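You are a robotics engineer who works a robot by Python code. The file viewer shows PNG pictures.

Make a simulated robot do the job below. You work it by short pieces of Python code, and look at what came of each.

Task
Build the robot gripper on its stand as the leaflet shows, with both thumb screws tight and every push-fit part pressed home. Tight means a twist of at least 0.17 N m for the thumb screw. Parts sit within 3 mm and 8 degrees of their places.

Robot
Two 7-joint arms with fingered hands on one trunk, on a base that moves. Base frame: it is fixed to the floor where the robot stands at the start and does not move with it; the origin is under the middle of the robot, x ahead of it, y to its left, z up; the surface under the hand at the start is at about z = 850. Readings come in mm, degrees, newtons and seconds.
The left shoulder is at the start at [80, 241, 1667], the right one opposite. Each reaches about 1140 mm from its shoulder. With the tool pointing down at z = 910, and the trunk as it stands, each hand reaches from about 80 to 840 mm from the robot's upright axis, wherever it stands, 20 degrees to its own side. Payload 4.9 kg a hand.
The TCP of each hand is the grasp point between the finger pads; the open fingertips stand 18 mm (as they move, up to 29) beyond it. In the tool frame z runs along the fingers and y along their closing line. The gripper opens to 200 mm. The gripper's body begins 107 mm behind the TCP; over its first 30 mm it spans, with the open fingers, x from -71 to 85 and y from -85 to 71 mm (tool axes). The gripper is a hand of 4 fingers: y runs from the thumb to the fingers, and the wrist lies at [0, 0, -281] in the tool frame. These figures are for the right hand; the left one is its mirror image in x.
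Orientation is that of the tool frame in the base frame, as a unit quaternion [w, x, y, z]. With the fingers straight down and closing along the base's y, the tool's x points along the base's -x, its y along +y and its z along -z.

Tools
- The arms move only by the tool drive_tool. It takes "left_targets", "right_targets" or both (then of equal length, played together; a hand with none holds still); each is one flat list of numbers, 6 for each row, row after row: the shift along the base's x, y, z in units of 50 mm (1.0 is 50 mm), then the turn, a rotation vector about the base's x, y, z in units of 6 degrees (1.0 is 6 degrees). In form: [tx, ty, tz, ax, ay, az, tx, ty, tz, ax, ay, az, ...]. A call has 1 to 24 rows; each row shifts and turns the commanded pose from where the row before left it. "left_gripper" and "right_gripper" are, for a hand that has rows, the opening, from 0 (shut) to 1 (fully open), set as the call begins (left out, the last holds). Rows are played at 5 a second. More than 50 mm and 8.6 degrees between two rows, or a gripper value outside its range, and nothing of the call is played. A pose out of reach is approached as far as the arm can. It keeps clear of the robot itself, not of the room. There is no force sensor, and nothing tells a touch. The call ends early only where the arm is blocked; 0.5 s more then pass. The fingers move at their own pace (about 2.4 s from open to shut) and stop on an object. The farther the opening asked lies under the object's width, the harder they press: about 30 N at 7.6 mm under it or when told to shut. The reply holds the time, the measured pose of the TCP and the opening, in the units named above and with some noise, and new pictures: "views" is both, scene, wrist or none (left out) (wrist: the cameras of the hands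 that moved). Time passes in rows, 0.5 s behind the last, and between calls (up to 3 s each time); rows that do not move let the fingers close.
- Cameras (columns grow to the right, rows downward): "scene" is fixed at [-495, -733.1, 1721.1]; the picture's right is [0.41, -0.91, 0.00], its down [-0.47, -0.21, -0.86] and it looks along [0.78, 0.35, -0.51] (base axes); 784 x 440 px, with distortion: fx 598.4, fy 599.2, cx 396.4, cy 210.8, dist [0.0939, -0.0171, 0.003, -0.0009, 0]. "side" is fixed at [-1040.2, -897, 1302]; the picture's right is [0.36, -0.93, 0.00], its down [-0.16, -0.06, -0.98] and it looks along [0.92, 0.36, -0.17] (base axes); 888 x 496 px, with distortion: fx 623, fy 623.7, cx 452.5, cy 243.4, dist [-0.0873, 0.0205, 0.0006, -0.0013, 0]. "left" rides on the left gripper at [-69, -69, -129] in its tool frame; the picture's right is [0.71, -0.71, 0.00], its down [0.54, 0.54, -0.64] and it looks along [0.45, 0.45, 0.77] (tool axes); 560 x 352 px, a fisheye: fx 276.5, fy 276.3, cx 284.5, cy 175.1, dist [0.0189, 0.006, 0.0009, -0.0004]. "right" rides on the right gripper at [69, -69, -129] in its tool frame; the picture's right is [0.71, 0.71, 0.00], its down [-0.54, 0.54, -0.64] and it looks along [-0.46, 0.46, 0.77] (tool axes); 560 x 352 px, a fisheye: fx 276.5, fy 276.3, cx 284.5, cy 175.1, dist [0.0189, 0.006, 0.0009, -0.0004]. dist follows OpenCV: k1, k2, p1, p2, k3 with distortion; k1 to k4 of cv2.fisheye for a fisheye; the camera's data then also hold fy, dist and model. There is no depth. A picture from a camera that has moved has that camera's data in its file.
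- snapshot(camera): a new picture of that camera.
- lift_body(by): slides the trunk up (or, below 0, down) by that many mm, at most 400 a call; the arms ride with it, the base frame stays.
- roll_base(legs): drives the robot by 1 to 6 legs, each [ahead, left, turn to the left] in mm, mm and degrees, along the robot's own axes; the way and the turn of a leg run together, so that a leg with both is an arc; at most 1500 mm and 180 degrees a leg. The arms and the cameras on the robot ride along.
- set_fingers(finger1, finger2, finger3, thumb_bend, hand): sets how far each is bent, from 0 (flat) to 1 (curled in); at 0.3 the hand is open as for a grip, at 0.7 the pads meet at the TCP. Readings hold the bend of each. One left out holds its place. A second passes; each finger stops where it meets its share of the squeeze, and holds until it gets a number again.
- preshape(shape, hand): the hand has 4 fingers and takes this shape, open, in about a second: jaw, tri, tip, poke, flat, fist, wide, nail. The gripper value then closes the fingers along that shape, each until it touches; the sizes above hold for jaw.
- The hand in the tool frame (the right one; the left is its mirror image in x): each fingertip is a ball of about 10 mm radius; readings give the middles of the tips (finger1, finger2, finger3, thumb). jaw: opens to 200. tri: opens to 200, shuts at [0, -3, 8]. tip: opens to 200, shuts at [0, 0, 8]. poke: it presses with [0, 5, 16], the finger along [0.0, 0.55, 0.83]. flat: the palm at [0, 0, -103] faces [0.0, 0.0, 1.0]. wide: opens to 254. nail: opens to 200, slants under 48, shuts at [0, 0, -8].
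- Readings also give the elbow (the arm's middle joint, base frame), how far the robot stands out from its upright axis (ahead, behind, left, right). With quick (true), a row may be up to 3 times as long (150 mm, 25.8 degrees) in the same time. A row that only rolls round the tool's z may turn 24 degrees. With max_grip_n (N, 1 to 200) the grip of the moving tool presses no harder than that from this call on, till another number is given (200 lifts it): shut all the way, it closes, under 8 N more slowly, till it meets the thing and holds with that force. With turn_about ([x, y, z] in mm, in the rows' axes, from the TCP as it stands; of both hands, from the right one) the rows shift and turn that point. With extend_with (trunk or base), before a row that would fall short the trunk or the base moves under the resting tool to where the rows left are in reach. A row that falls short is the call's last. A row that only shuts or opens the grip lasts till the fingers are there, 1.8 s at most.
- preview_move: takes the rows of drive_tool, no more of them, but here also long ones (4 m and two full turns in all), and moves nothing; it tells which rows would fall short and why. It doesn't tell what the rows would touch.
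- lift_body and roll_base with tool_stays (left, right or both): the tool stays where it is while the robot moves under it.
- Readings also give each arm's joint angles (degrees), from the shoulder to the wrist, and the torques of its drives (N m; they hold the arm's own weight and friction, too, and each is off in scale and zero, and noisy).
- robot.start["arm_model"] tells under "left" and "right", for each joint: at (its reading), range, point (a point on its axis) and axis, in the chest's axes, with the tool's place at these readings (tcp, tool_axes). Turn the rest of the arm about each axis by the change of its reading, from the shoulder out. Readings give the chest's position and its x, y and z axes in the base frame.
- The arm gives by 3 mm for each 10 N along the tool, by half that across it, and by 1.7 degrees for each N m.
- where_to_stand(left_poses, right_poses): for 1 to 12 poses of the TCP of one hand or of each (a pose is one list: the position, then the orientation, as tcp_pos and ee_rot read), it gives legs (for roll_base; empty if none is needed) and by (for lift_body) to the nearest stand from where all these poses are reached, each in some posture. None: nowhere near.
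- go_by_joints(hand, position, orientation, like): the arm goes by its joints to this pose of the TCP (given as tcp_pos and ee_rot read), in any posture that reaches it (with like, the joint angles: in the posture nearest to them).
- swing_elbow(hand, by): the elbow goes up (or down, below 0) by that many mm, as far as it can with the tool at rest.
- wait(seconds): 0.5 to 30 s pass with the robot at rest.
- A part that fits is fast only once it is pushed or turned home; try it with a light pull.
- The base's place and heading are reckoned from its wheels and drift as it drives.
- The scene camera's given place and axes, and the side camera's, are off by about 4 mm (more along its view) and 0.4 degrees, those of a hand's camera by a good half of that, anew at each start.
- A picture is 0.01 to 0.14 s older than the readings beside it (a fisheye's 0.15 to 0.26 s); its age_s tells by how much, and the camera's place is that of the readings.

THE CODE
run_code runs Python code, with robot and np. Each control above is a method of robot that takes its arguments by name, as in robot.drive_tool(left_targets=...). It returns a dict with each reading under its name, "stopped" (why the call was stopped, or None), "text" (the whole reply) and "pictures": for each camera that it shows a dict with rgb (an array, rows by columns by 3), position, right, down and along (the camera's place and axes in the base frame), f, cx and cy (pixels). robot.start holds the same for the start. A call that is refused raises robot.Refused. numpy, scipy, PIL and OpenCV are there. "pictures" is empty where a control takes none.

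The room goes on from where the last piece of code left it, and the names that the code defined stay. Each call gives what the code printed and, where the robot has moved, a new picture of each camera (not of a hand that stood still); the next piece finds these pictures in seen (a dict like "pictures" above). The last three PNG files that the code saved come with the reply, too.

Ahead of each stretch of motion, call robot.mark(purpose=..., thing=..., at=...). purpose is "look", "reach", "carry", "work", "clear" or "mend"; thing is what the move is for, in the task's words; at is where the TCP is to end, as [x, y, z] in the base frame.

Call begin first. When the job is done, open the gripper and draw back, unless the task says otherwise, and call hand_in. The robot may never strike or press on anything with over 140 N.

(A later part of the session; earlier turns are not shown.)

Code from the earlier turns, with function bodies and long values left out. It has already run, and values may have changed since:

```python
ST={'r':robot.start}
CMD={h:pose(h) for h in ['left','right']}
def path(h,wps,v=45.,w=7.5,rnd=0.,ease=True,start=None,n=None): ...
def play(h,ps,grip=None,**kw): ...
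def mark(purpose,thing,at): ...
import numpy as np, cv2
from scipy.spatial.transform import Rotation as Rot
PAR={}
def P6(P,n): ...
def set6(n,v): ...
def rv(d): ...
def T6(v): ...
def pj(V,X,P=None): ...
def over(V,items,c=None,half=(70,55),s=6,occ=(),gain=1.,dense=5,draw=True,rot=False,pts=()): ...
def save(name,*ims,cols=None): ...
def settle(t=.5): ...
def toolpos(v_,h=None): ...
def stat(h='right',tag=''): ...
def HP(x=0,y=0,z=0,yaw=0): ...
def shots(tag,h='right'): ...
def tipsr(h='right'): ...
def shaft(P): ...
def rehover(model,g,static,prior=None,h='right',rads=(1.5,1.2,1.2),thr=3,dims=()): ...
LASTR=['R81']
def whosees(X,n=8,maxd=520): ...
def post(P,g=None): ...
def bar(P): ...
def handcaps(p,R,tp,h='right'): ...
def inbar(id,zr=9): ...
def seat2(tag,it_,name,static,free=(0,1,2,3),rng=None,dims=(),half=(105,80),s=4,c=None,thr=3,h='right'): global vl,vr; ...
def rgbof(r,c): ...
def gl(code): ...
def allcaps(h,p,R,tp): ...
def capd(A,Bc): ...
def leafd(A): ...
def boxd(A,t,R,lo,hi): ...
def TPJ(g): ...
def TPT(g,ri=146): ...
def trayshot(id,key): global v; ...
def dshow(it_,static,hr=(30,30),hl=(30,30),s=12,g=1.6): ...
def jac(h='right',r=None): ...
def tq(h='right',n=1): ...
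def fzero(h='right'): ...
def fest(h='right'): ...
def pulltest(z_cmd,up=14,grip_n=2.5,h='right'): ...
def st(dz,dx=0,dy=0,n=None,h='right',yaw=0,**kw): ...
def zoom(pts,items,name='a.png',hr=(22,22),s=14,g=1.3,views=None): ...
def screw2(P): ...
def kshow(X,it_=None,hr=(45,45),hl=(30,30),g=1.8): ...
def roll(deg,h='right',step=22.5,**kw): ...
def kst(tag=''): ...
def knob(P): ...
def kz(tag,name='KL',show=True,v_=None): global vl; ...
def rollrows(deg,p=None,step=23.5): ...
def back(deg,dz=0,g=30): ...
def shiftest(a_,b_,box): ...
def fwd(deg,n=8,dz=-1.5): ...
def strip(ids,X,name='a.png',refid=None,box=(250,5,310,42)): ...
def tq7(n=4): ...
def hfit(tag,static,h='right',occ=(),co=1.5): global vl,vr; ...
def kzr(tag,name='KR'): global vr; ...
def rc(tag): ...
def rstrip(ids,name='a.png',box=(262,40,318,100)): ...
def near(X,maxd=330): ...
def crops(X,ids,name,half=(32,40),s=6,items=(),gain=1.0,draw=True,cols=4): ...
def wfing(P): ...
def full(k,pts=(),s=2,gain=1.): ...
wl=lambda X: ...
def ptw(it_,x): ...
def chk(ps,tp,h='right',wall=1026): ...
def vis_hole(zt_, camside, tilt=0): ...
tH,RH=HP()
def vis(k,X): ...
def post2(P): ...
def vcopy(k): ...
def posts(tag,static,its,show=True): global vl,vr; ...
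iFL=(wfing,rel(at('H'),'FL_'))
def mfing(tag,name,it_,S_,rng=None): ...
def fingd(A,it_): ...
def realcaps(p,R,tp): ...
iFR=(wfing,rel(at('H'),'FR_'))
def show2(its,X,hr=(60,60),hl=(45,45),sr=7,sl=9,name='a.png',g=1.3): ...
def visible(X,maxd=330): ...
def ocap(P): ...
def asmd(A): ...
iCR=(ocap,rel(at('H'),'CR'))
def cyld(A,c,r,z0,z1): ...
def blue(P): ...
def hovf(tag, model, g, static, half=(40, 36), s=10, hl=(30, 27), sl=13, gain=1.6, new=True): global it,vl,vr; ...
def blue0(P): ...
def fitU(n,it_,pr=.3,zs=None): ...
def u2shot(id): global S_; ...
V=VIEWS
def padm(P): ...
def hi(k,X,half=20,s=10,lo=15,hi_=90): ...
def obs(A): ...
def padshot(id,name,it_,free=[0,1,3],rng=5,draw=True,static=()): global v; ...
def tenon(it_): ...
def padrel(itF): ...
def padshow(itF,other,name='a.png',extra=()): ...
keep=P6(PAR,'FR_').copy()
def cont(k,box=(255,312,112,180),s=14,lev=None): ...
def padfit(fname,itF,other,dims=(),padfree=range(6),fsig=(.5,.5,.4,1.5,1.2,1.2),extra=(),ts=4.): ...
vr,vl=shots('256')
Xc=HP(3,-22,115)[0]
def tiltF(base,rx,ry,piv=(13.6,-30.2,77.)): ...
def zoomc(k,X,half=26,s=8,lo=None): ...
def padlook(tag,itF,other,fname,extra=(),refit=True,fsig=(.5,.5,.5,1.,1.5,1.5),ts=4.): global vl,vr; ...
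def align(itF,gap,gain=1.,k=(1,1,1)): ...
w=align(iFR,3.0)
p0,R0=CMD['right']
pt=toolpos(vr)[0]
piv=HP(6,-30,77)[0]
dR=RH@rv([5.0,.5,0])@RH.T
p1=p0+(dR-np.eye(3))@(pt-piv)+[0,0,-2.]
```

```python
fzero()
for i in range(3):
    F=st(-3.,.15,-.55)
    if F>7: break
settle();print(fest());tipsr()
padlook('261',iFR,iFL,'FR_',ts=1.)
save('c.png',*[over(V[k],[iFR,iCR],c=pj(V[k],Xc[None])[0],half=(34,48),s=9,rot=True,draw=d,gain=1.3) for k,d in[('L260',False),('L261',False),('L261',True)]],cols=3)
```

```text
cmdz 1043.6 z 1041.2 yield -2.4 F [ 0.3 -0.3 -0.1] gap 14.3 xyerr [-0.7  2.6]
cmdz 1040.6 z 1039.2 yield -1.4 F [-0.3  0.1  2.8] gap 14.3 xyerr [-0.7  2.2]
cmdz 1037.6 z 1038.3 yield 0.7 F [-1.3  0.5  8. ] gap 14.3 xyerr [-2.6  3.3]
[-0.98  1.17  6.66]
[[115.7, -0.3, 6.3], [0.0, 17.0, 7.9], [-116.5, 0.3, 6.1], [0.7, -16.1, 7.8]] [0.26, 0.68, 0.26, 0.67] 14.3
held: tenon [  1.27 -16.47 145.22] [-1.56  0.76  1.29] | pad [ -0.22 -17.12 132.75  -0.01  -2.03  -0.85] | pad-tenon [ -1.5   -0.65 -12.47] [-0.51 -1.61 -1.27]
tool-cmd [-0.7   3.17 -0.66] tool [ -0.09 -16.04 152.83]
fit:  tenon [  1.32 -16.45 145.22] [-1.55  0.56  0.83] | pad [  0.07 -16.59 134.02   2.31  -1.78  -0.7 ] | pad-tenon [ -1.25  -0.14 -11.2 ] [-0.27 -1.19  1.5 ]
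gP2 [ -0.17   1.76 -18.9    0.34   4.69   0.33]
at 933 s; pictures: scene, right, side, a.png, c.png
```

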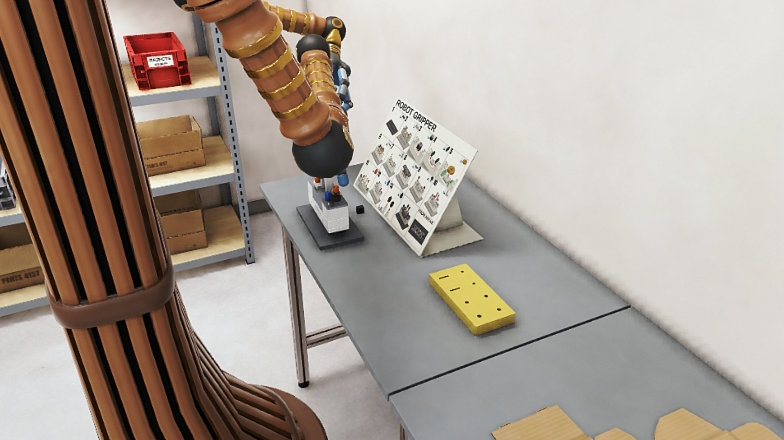

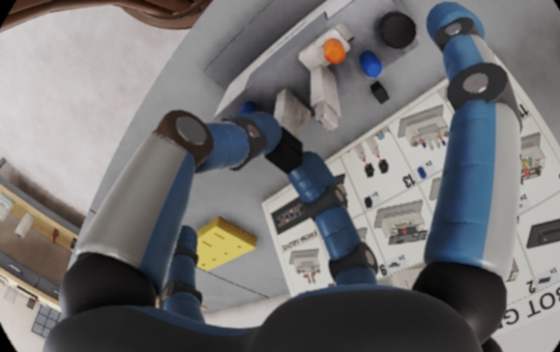

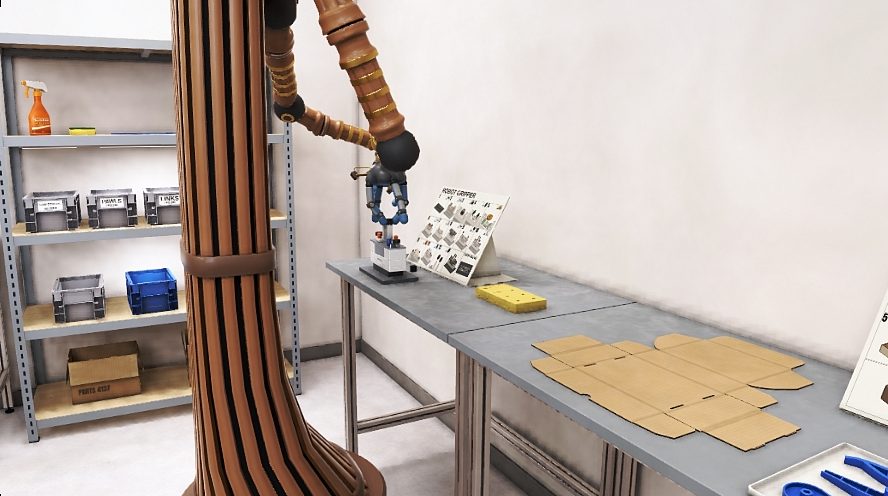

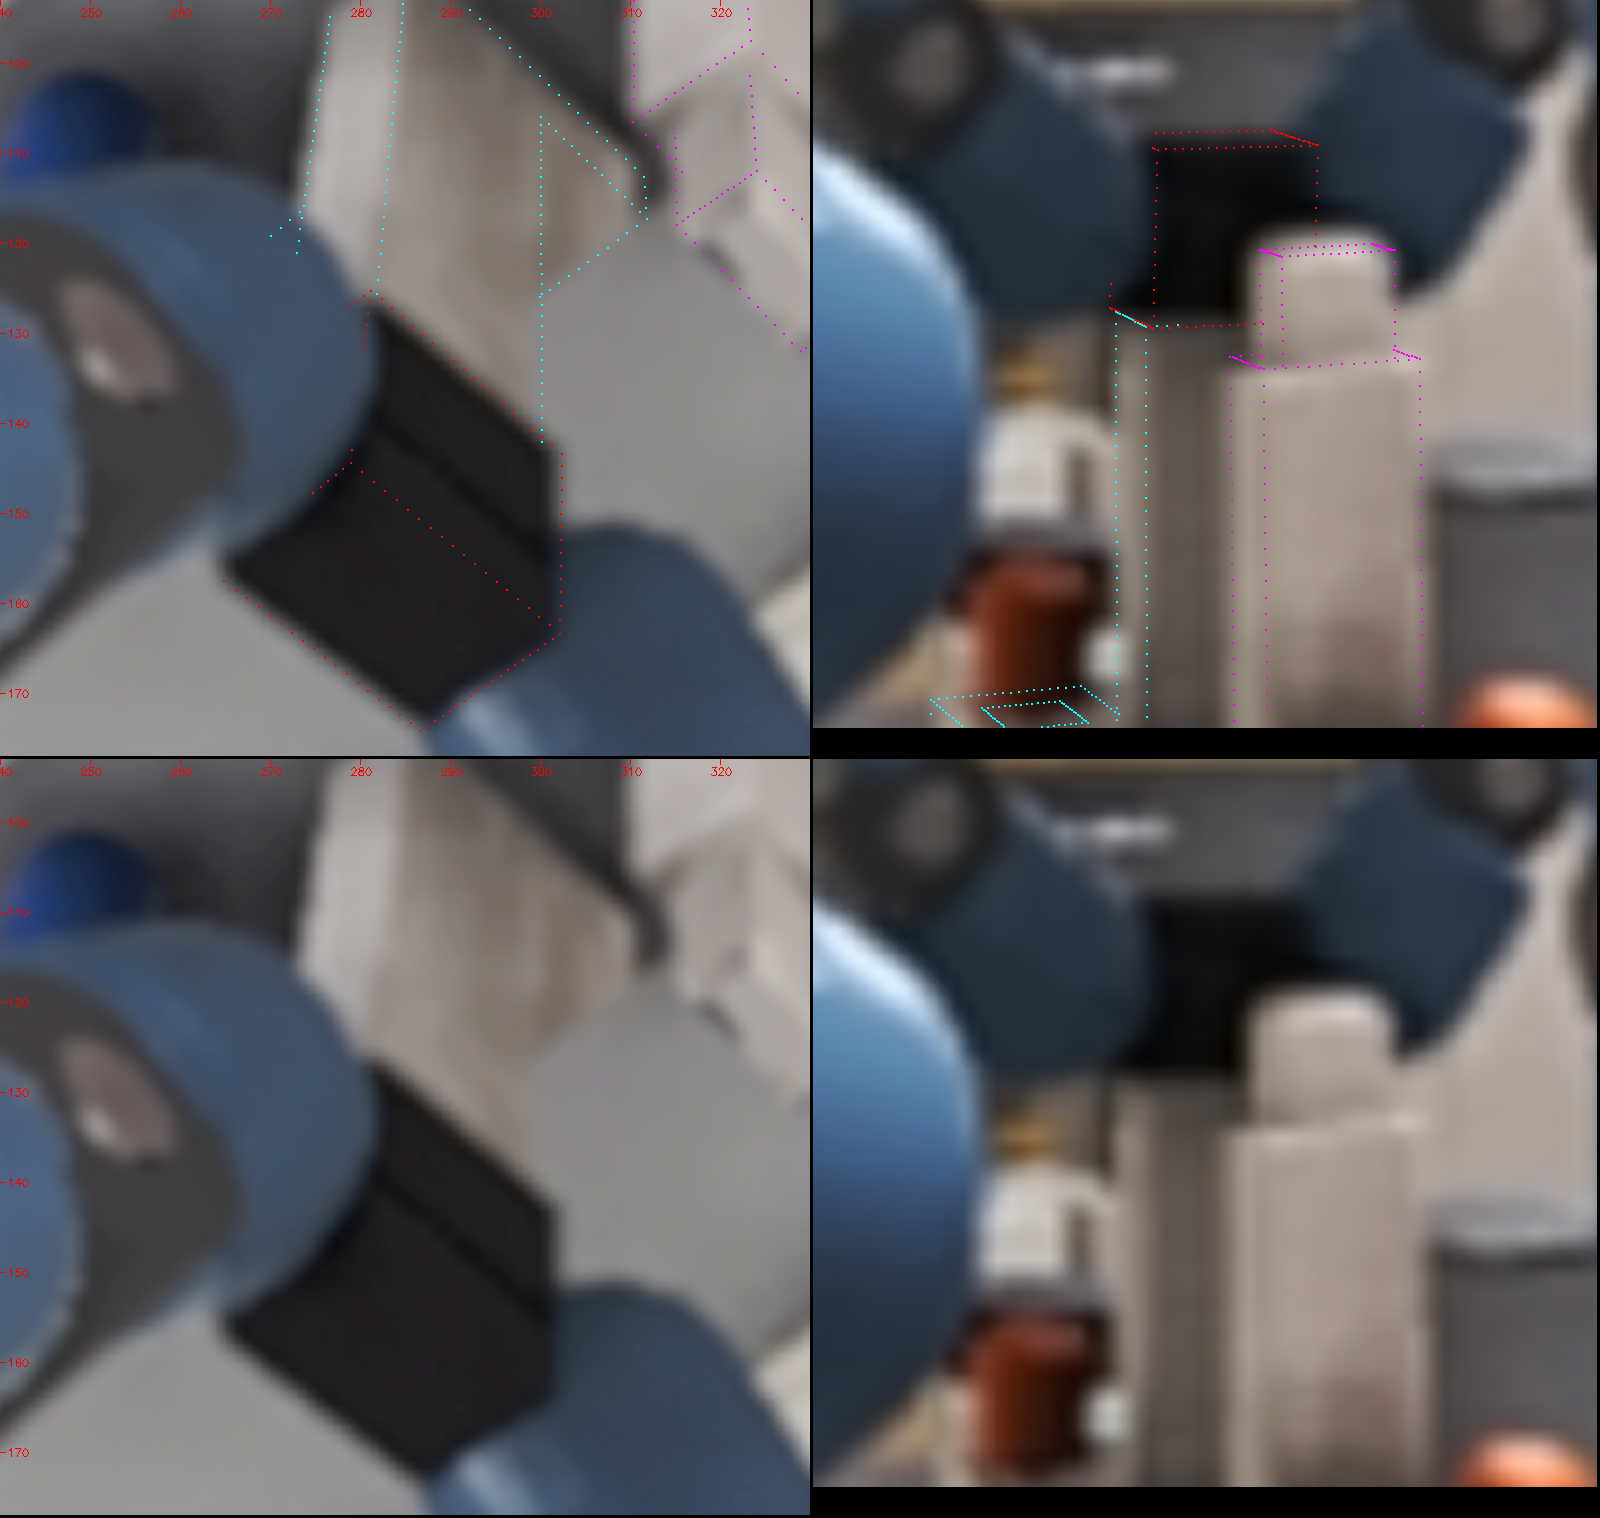

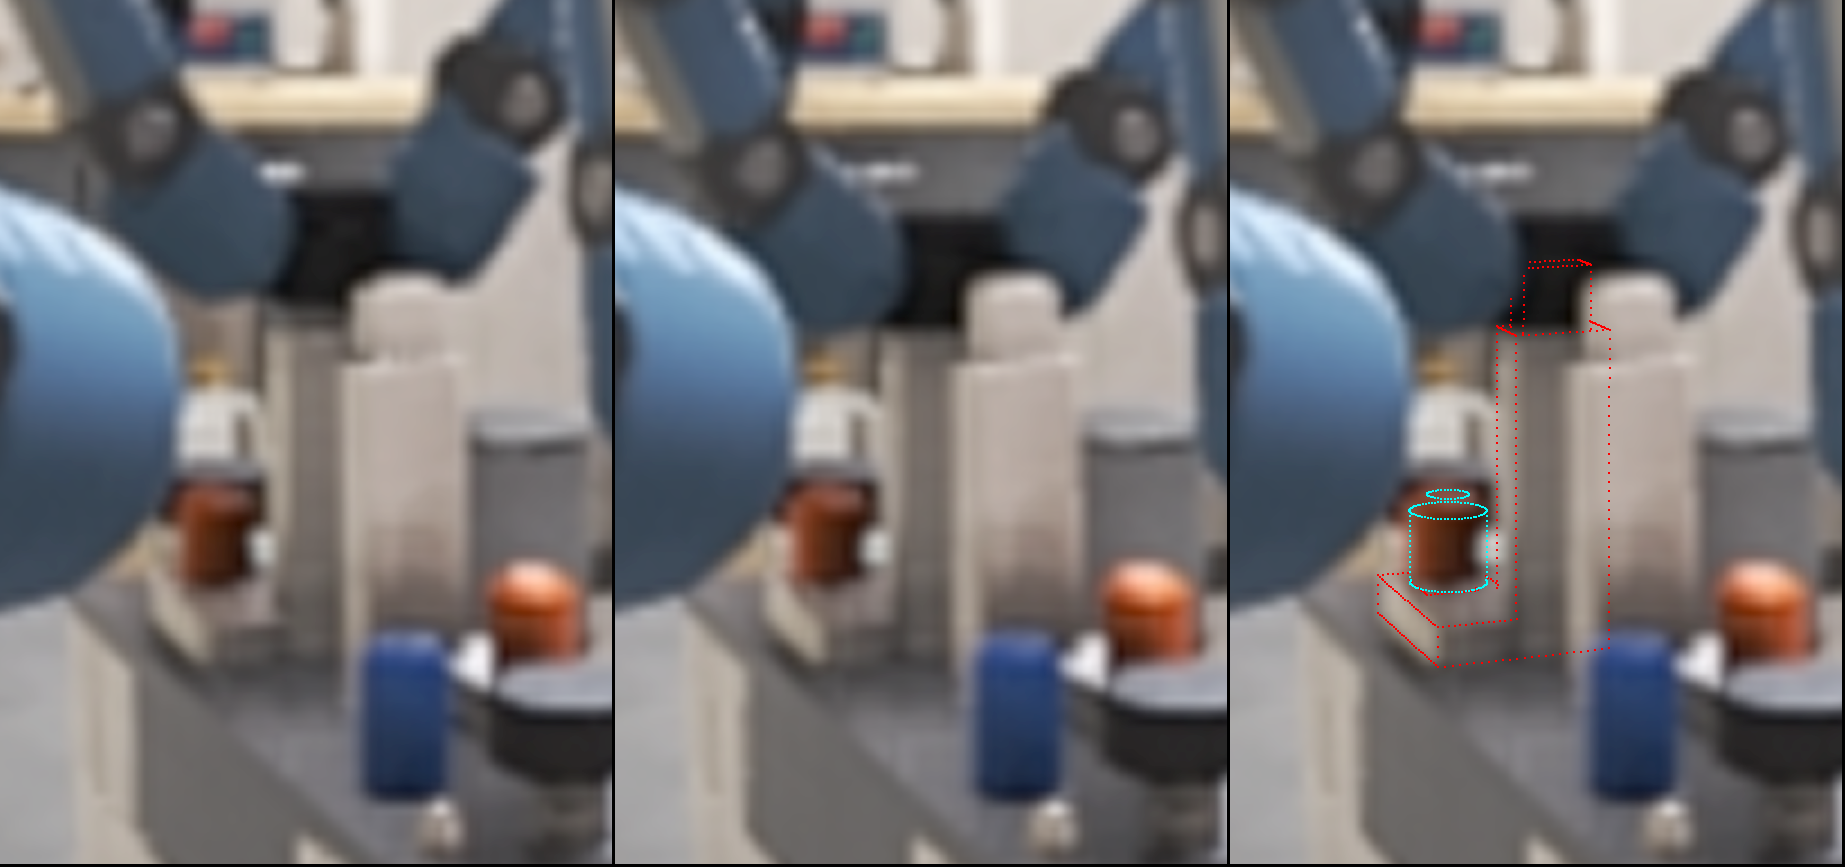

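```python
for i in range(2):
    F=st(-2.3,.2,-.6)
settle();print(fest());tipsr()
set6('gP',P6(PAR,'gP2'))
padlook('262',iFR,iFL,'FR_',ts=1.)
save('c.png',*[over(V[k],[iFR,iCR],c=pj(V[k],Xc[None])[0],half=(34,48),s=9,rot=True,draw=d,gain=1.3) for k,d in[('L261',False),('L262',False),('L262',True)]],cols=3)
```

```text
cmdz 1035.3 z 1037.5 yield 2.2 F [-1.8  1.4 11.5] gap 14.2 xyerr [-1.6  1.5]
cmdz 1033.0 z 1032.6 yield -0.4 F [-0.   0.8  5.3] gap 15.3 xyerr [-1.9  1.9]
[0.49 0.36 4.45]
[[115.7, -0.3, 6.3], [-0.7, 15.0, 6.6], [-116.5, 0.3, 6.1], [0.2, -15.3, 7.4]] [0.26, 0.68, 0.26, 0.67] 15.3
held: tenon [  1.32 -16.45 145.22] [-1.55  0.56  0.83] | pad [  0.74 -18.79 127.43   2.16  -1.9   -0.74] | pad-tenon [ -0.58  -2.34 -17.79] [-0.39 -1.24  1.35]
tool-cmd [-0.53  2.03 -2.49] tool [  0.56 -18.37 146.41]
fit:  tenon [  2.3  -18.49 145.63] [0.09 1.11 0.27] | pad [  2.97 -22.58 121.91   2.19  -1.84  -1.05] | pad-tenon [  0.67  -4.1  -23.72] [-1.99 -2.07  1.94]
gP2 [  1.75  -1.12 -25.25   0.2    4.66  -0.02]
at 935 s; pictures: scene, right, side, a.png, c.png
```

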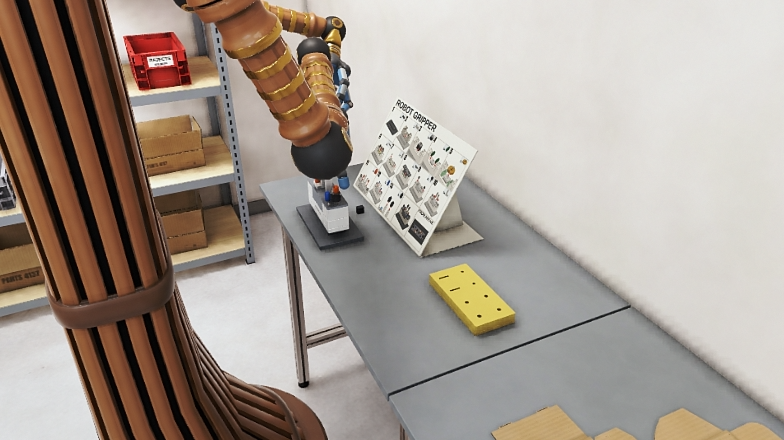

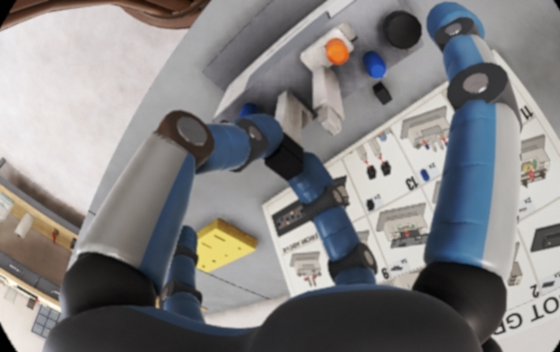

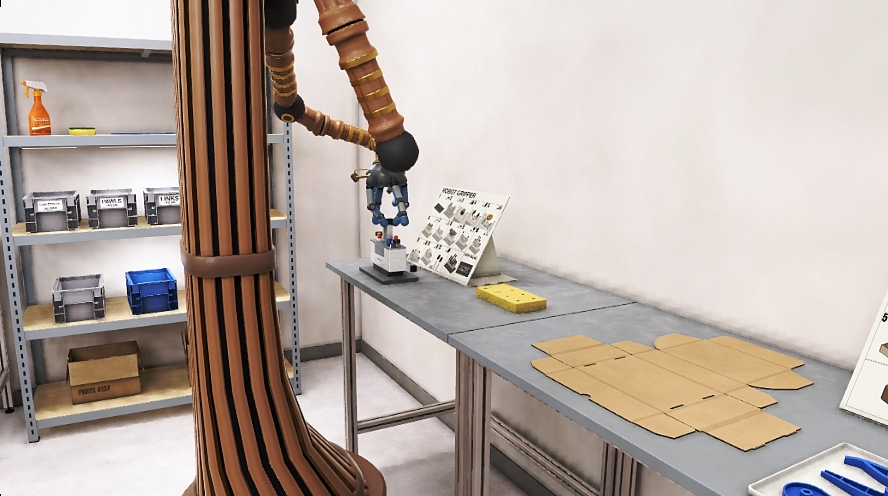

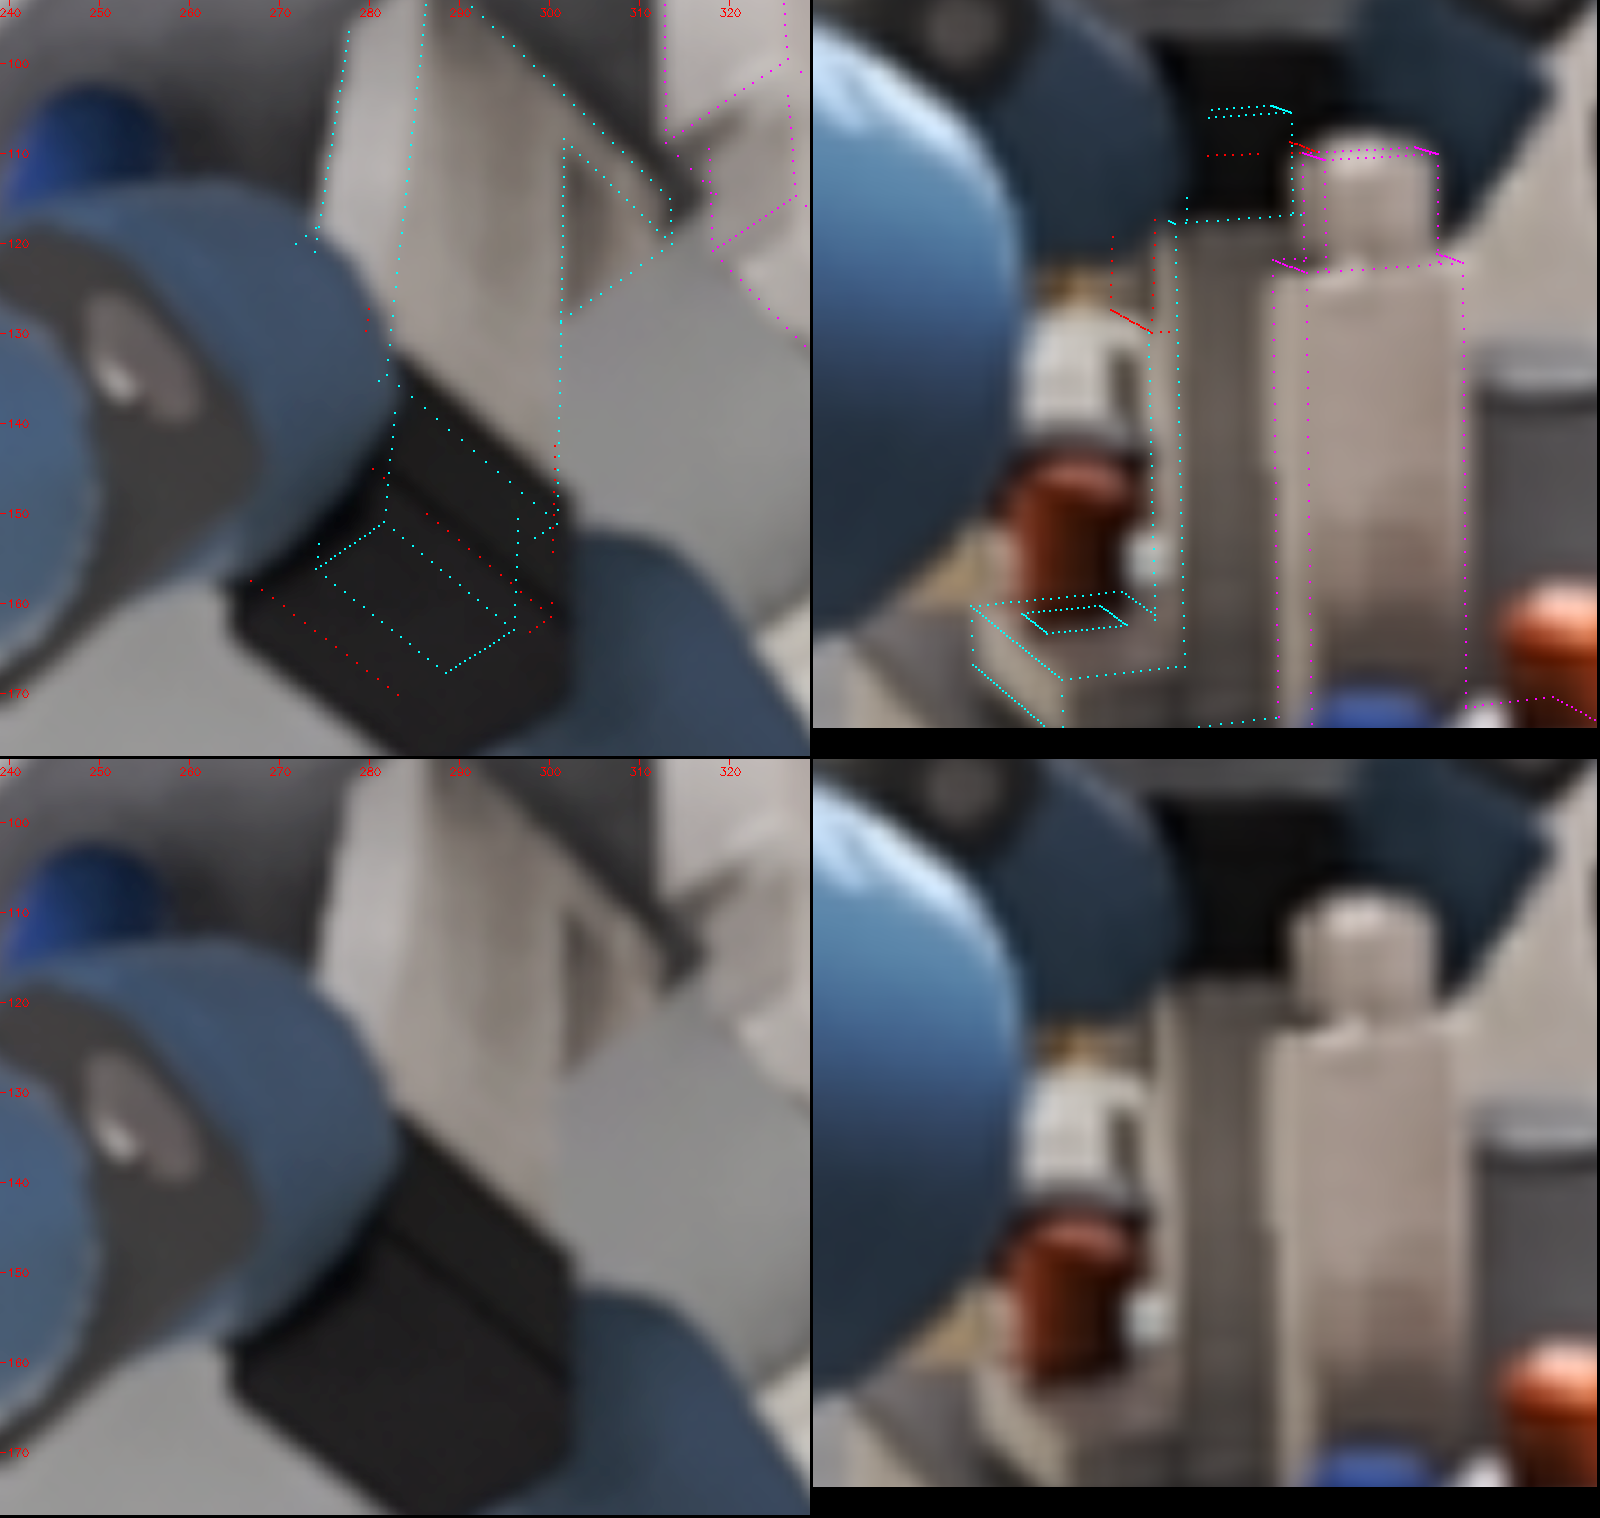

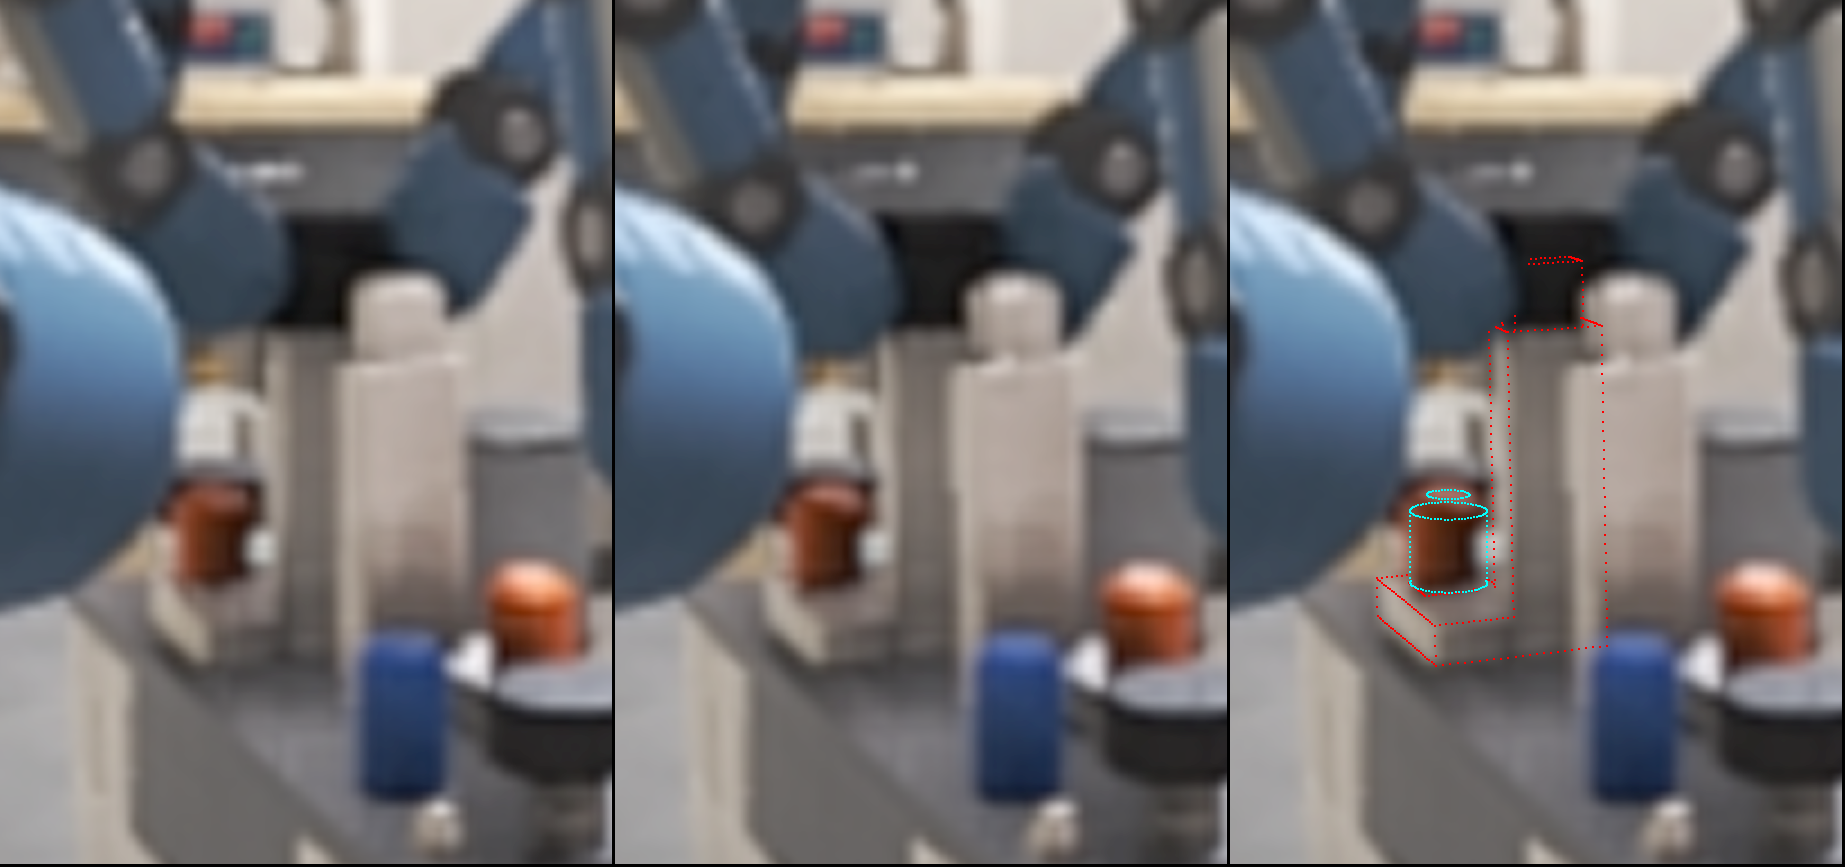

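```python
import inspect
vr,vl=shots('263');set6('v_'+vr['id'],P6(PAR,'v_'+LASTR[0])*[0,0,0,0,0,1]);LASTR[0]=vr['id']
from PIL import Image
Image.fromarray(cv2.resize(V['R263']['rgb'].astype(np.uint8),None,fx=2,fy=2,interpolation=cv2.INTER_CUBIC)).save('r.png')
Image.fromarray(cv2.resize(V['L263']['rgb'].astype(np.uint8)[::-1,::-1],None,fx=2,fy=2,interpolation=cv2.INTER_CUBIC)).save('l.png')
s=robot.snapshot(camera='scene')
Image.fromarray(s['pictures']['scene']['rgb']).save('s.png')
stat();tipsr();print(fest())
print(P6(PAR,'gP'),P6(PAR,'gP2'),P6(PAR,'FR_'),P6(PAR,'FL_'),P6(PAR,'CR') if 'CR.0' in PAR else None)
```

```text
t 934.7 cmd [ 534.54  433.77 1032.96] err [-1.97  1.88 -0.36] rot [-0.1 -0.   0.5] gap 15.3 tq [ 1.   15.33  5.87  5.16 -0.56 -0.51 -0.26]
[[115.7, -0.3, 6.3], [-0.7, 15.0, 6.6], [-116.5, 0.3, 6.1], [0.2, -15.3, 7.4]] [0.26, 0.68, 0.26, 0.67] 15.3
[0.49 0.36 4.45]
[ -0.17   1.76 -18.9    0.34   4.69   0.33] [  1.75  -1.12 -25.25   0.2    4.66  -0.02] [ 14.21 -37.31  76.93 180.27   0.09   1.11] [-13.75  36.54  77.47  -0.21   0.98   0.32] [ 13.2  -37.2   84.85   0.     0.     0.  ]
at 935 s; pictures: r.png, l.png, s.png
```

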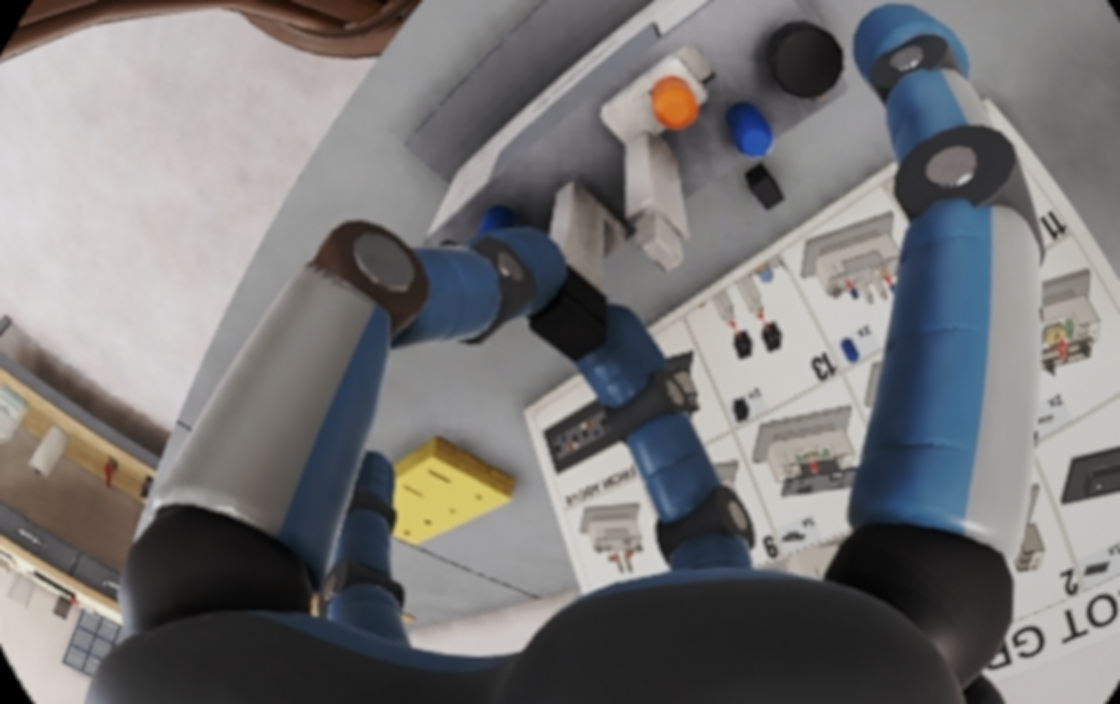

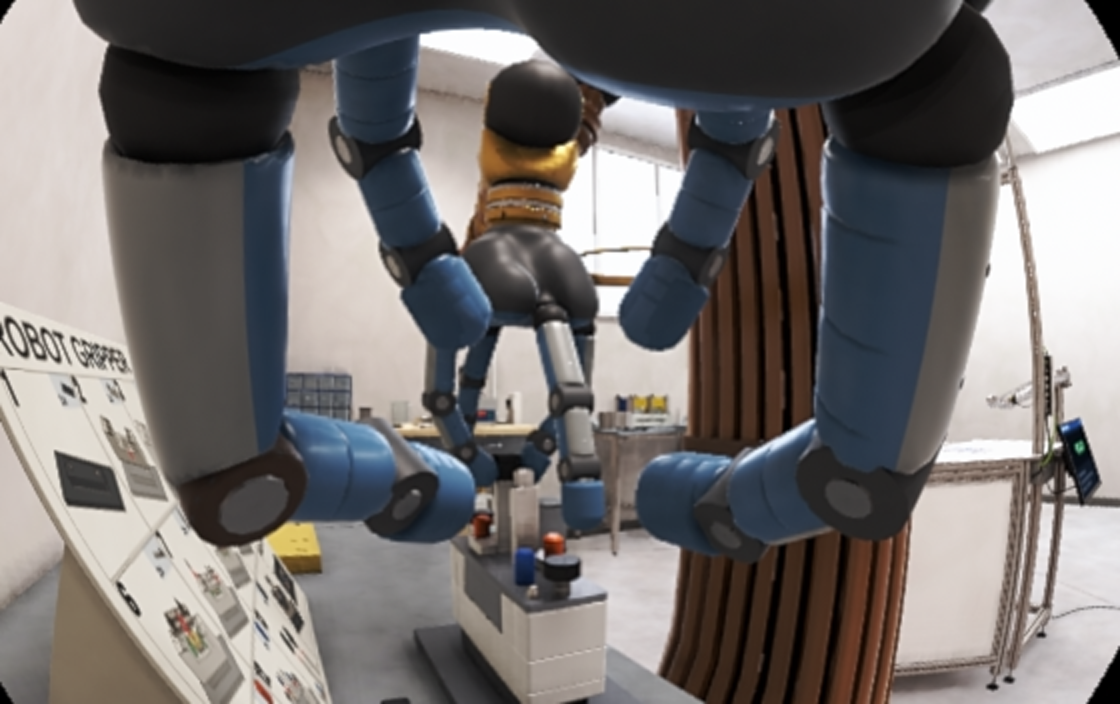

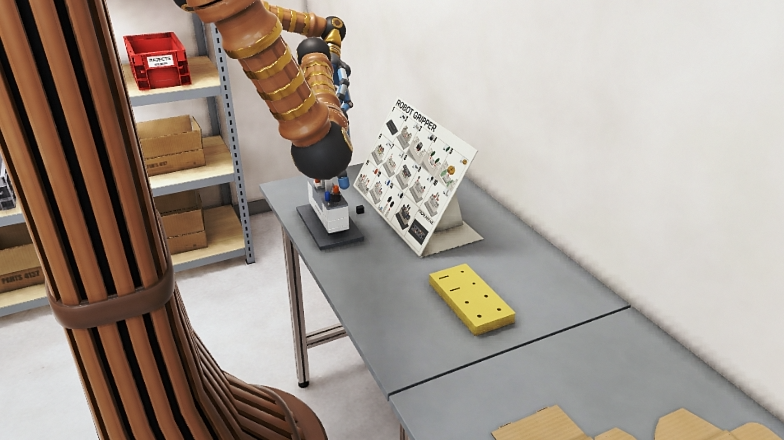

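```python
p0=CMD['right'][0].copy()
mark('work','first pad (light pull)',p0+[0,0,6])
st(1.2,n=2,max_grip_n=3);settle()
vr,vl=shots('264');print(fest(),ST['r']['right_finger_gap'])
st(4.5,n=4);settle();print(fest(),ST['r']['right_finger_gap'])
vr,vl=shots('265')
for k in('R264','R265'): set6('v_'+k,P6(PAR,'v_R263'))
LASTR[0]='R265'
X=HP(0.5,-18.4,125)[0]
ims=[]
for k in ['L263','L264','L265']:
    ims.append(over(V[k],[],c=pj(V[k],X[None])[0],half=(32,36),s=8,rot=True,draw=False,gain=1.3))
for k in ['R263','R264','R265']:
    ims.append(over(V[k],[],c=pj(V[k],X[None])[0],half=(48,54),s=16/3 if False else 5,draw=False,gain=1.5))
save('a.png',*ims,cols=3)
```

```text
cmdz 1034.2 z 1033.2 yield -1.0 F [0.1 0.2 2.8] gap 14.1 xyerr [0.1 2.4]
[ 0.16 -0.01  2.8 ] 14.9
cmdz 1038.7 z 1036.7 yield -2.0 F [ 0.2 -1.  -1. ] gap 13.6 xyerr [-1.2  0.8]
[0.59 0.24 0.87] 13.5
at 938 s; pictures: scene, right, side, a.png
```

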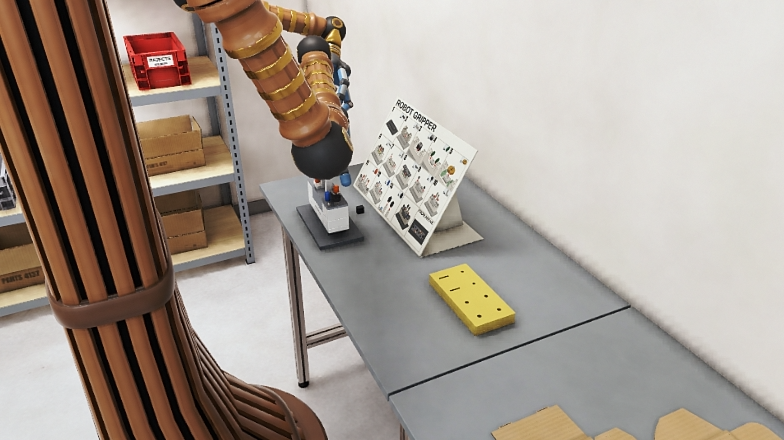

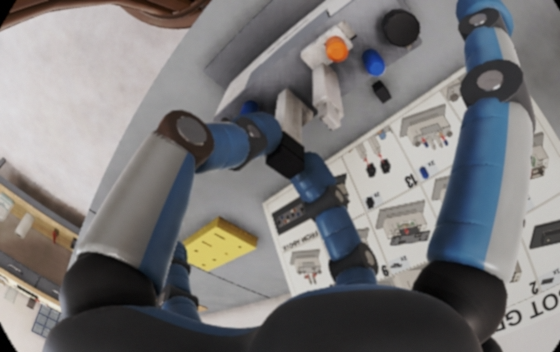

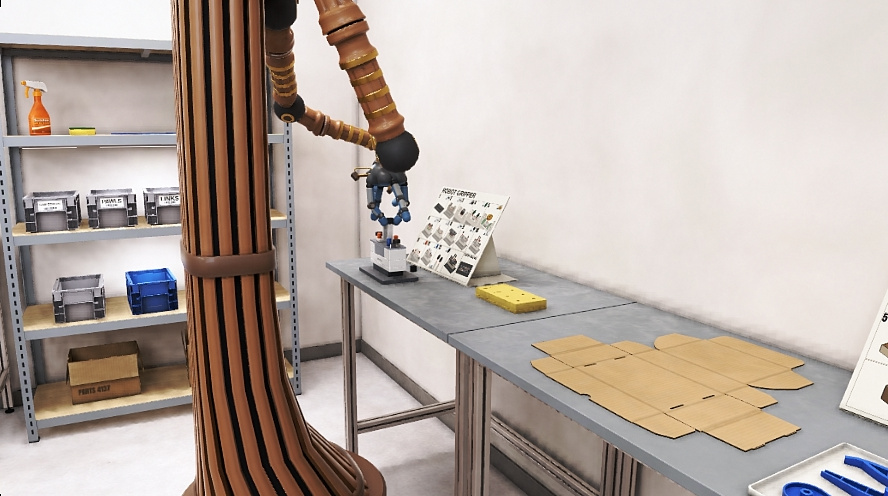

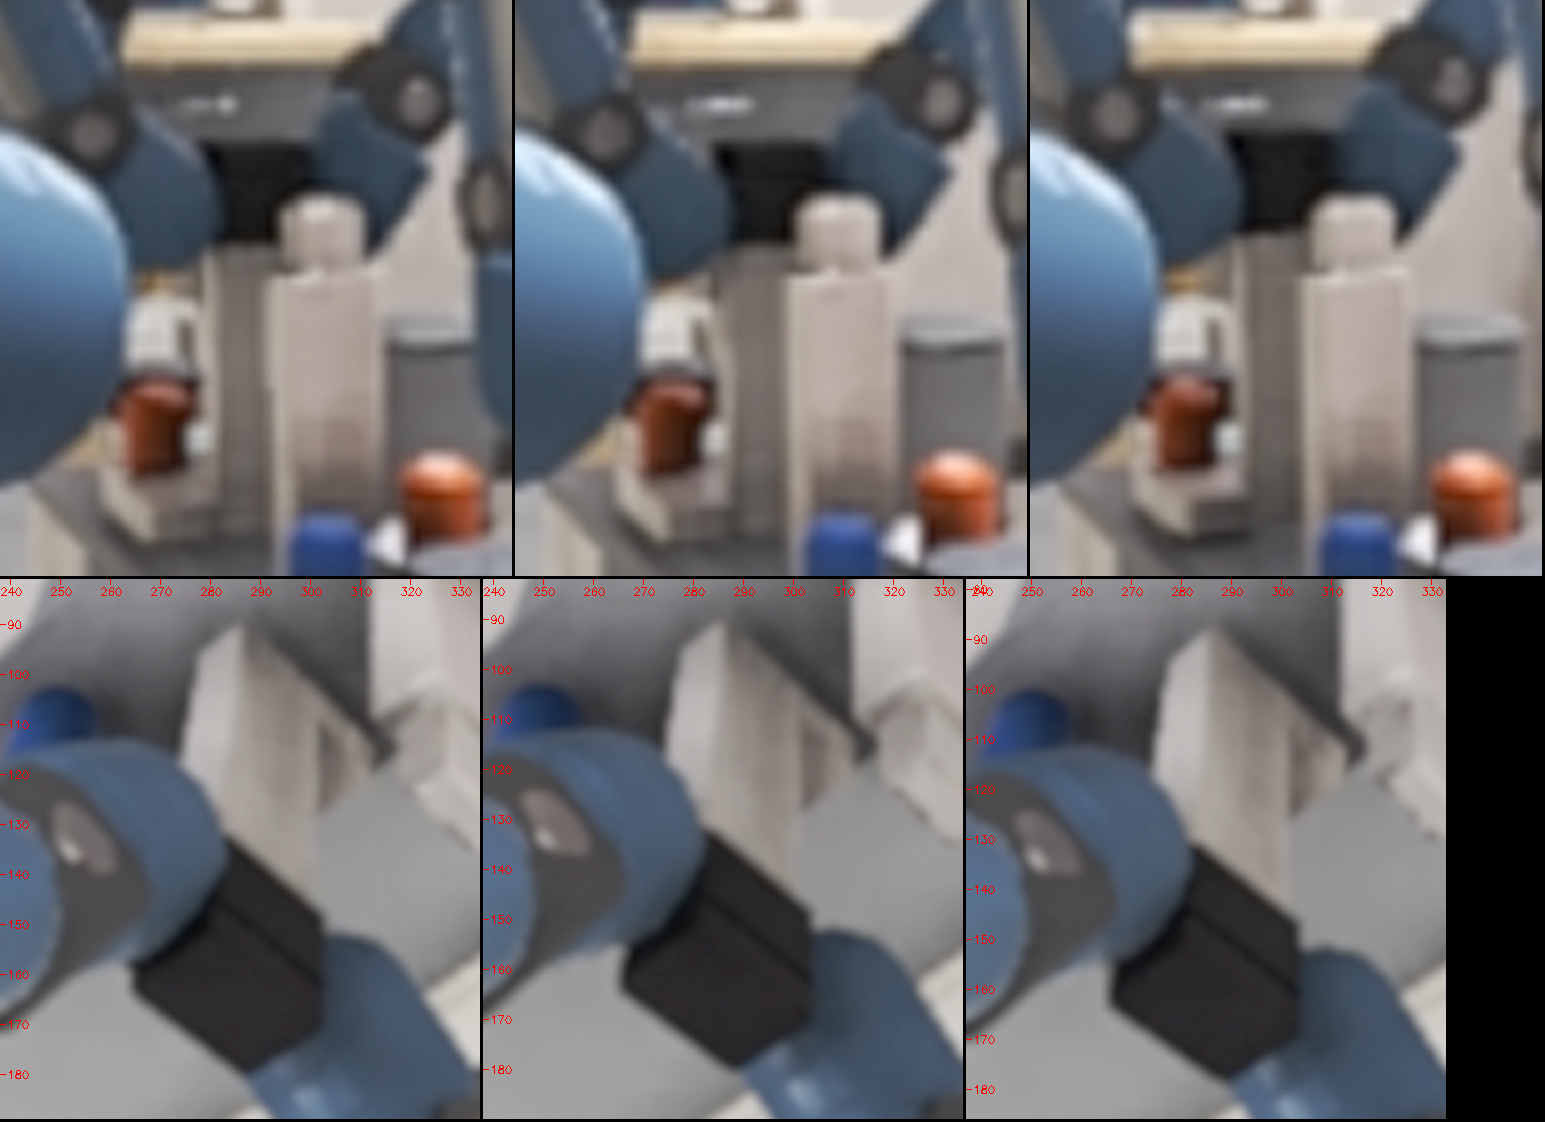

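```python
st(3,n=3);settle();print(fest(),ST['r']['right_finger_gap'])
vr,vl=shots('266');set6('v_R266',P6(PAR,'v_R263'));LASTR[0]='R266'
def cmpL(ks,X,half=(32,36),s=8,hr=(48,54),sr=5,name='a.png'):
    X=np.array(X,float)
    c=pj(V['L'+ks[0]],X[None])[0]
    ims=[over(V['L'+k],[],c=c,half=half,s=s,rot=True,draw=False,gain=1.3) for k in ks]
    ims+=[over(V['R'+k],[],c=pj(V['R'+k],X[None])[0],half=hr,s=sr,draw=False,gain=1.5) for k in ks]
    save(name,*ims,cols=len(ks))
cmpL(['263','265','266'],HP(0.5,-18.4,125)[0])
```

```text
cmdz 1041.7 z 1039.5 yield -2.2 F [-0.5 -0.9  0.5] gap 13.5 xyerr [-0.   1.6]
[-0.38 -0.48  0.96] 13.5
at 939 s; pictures: scene, side, a.png
```

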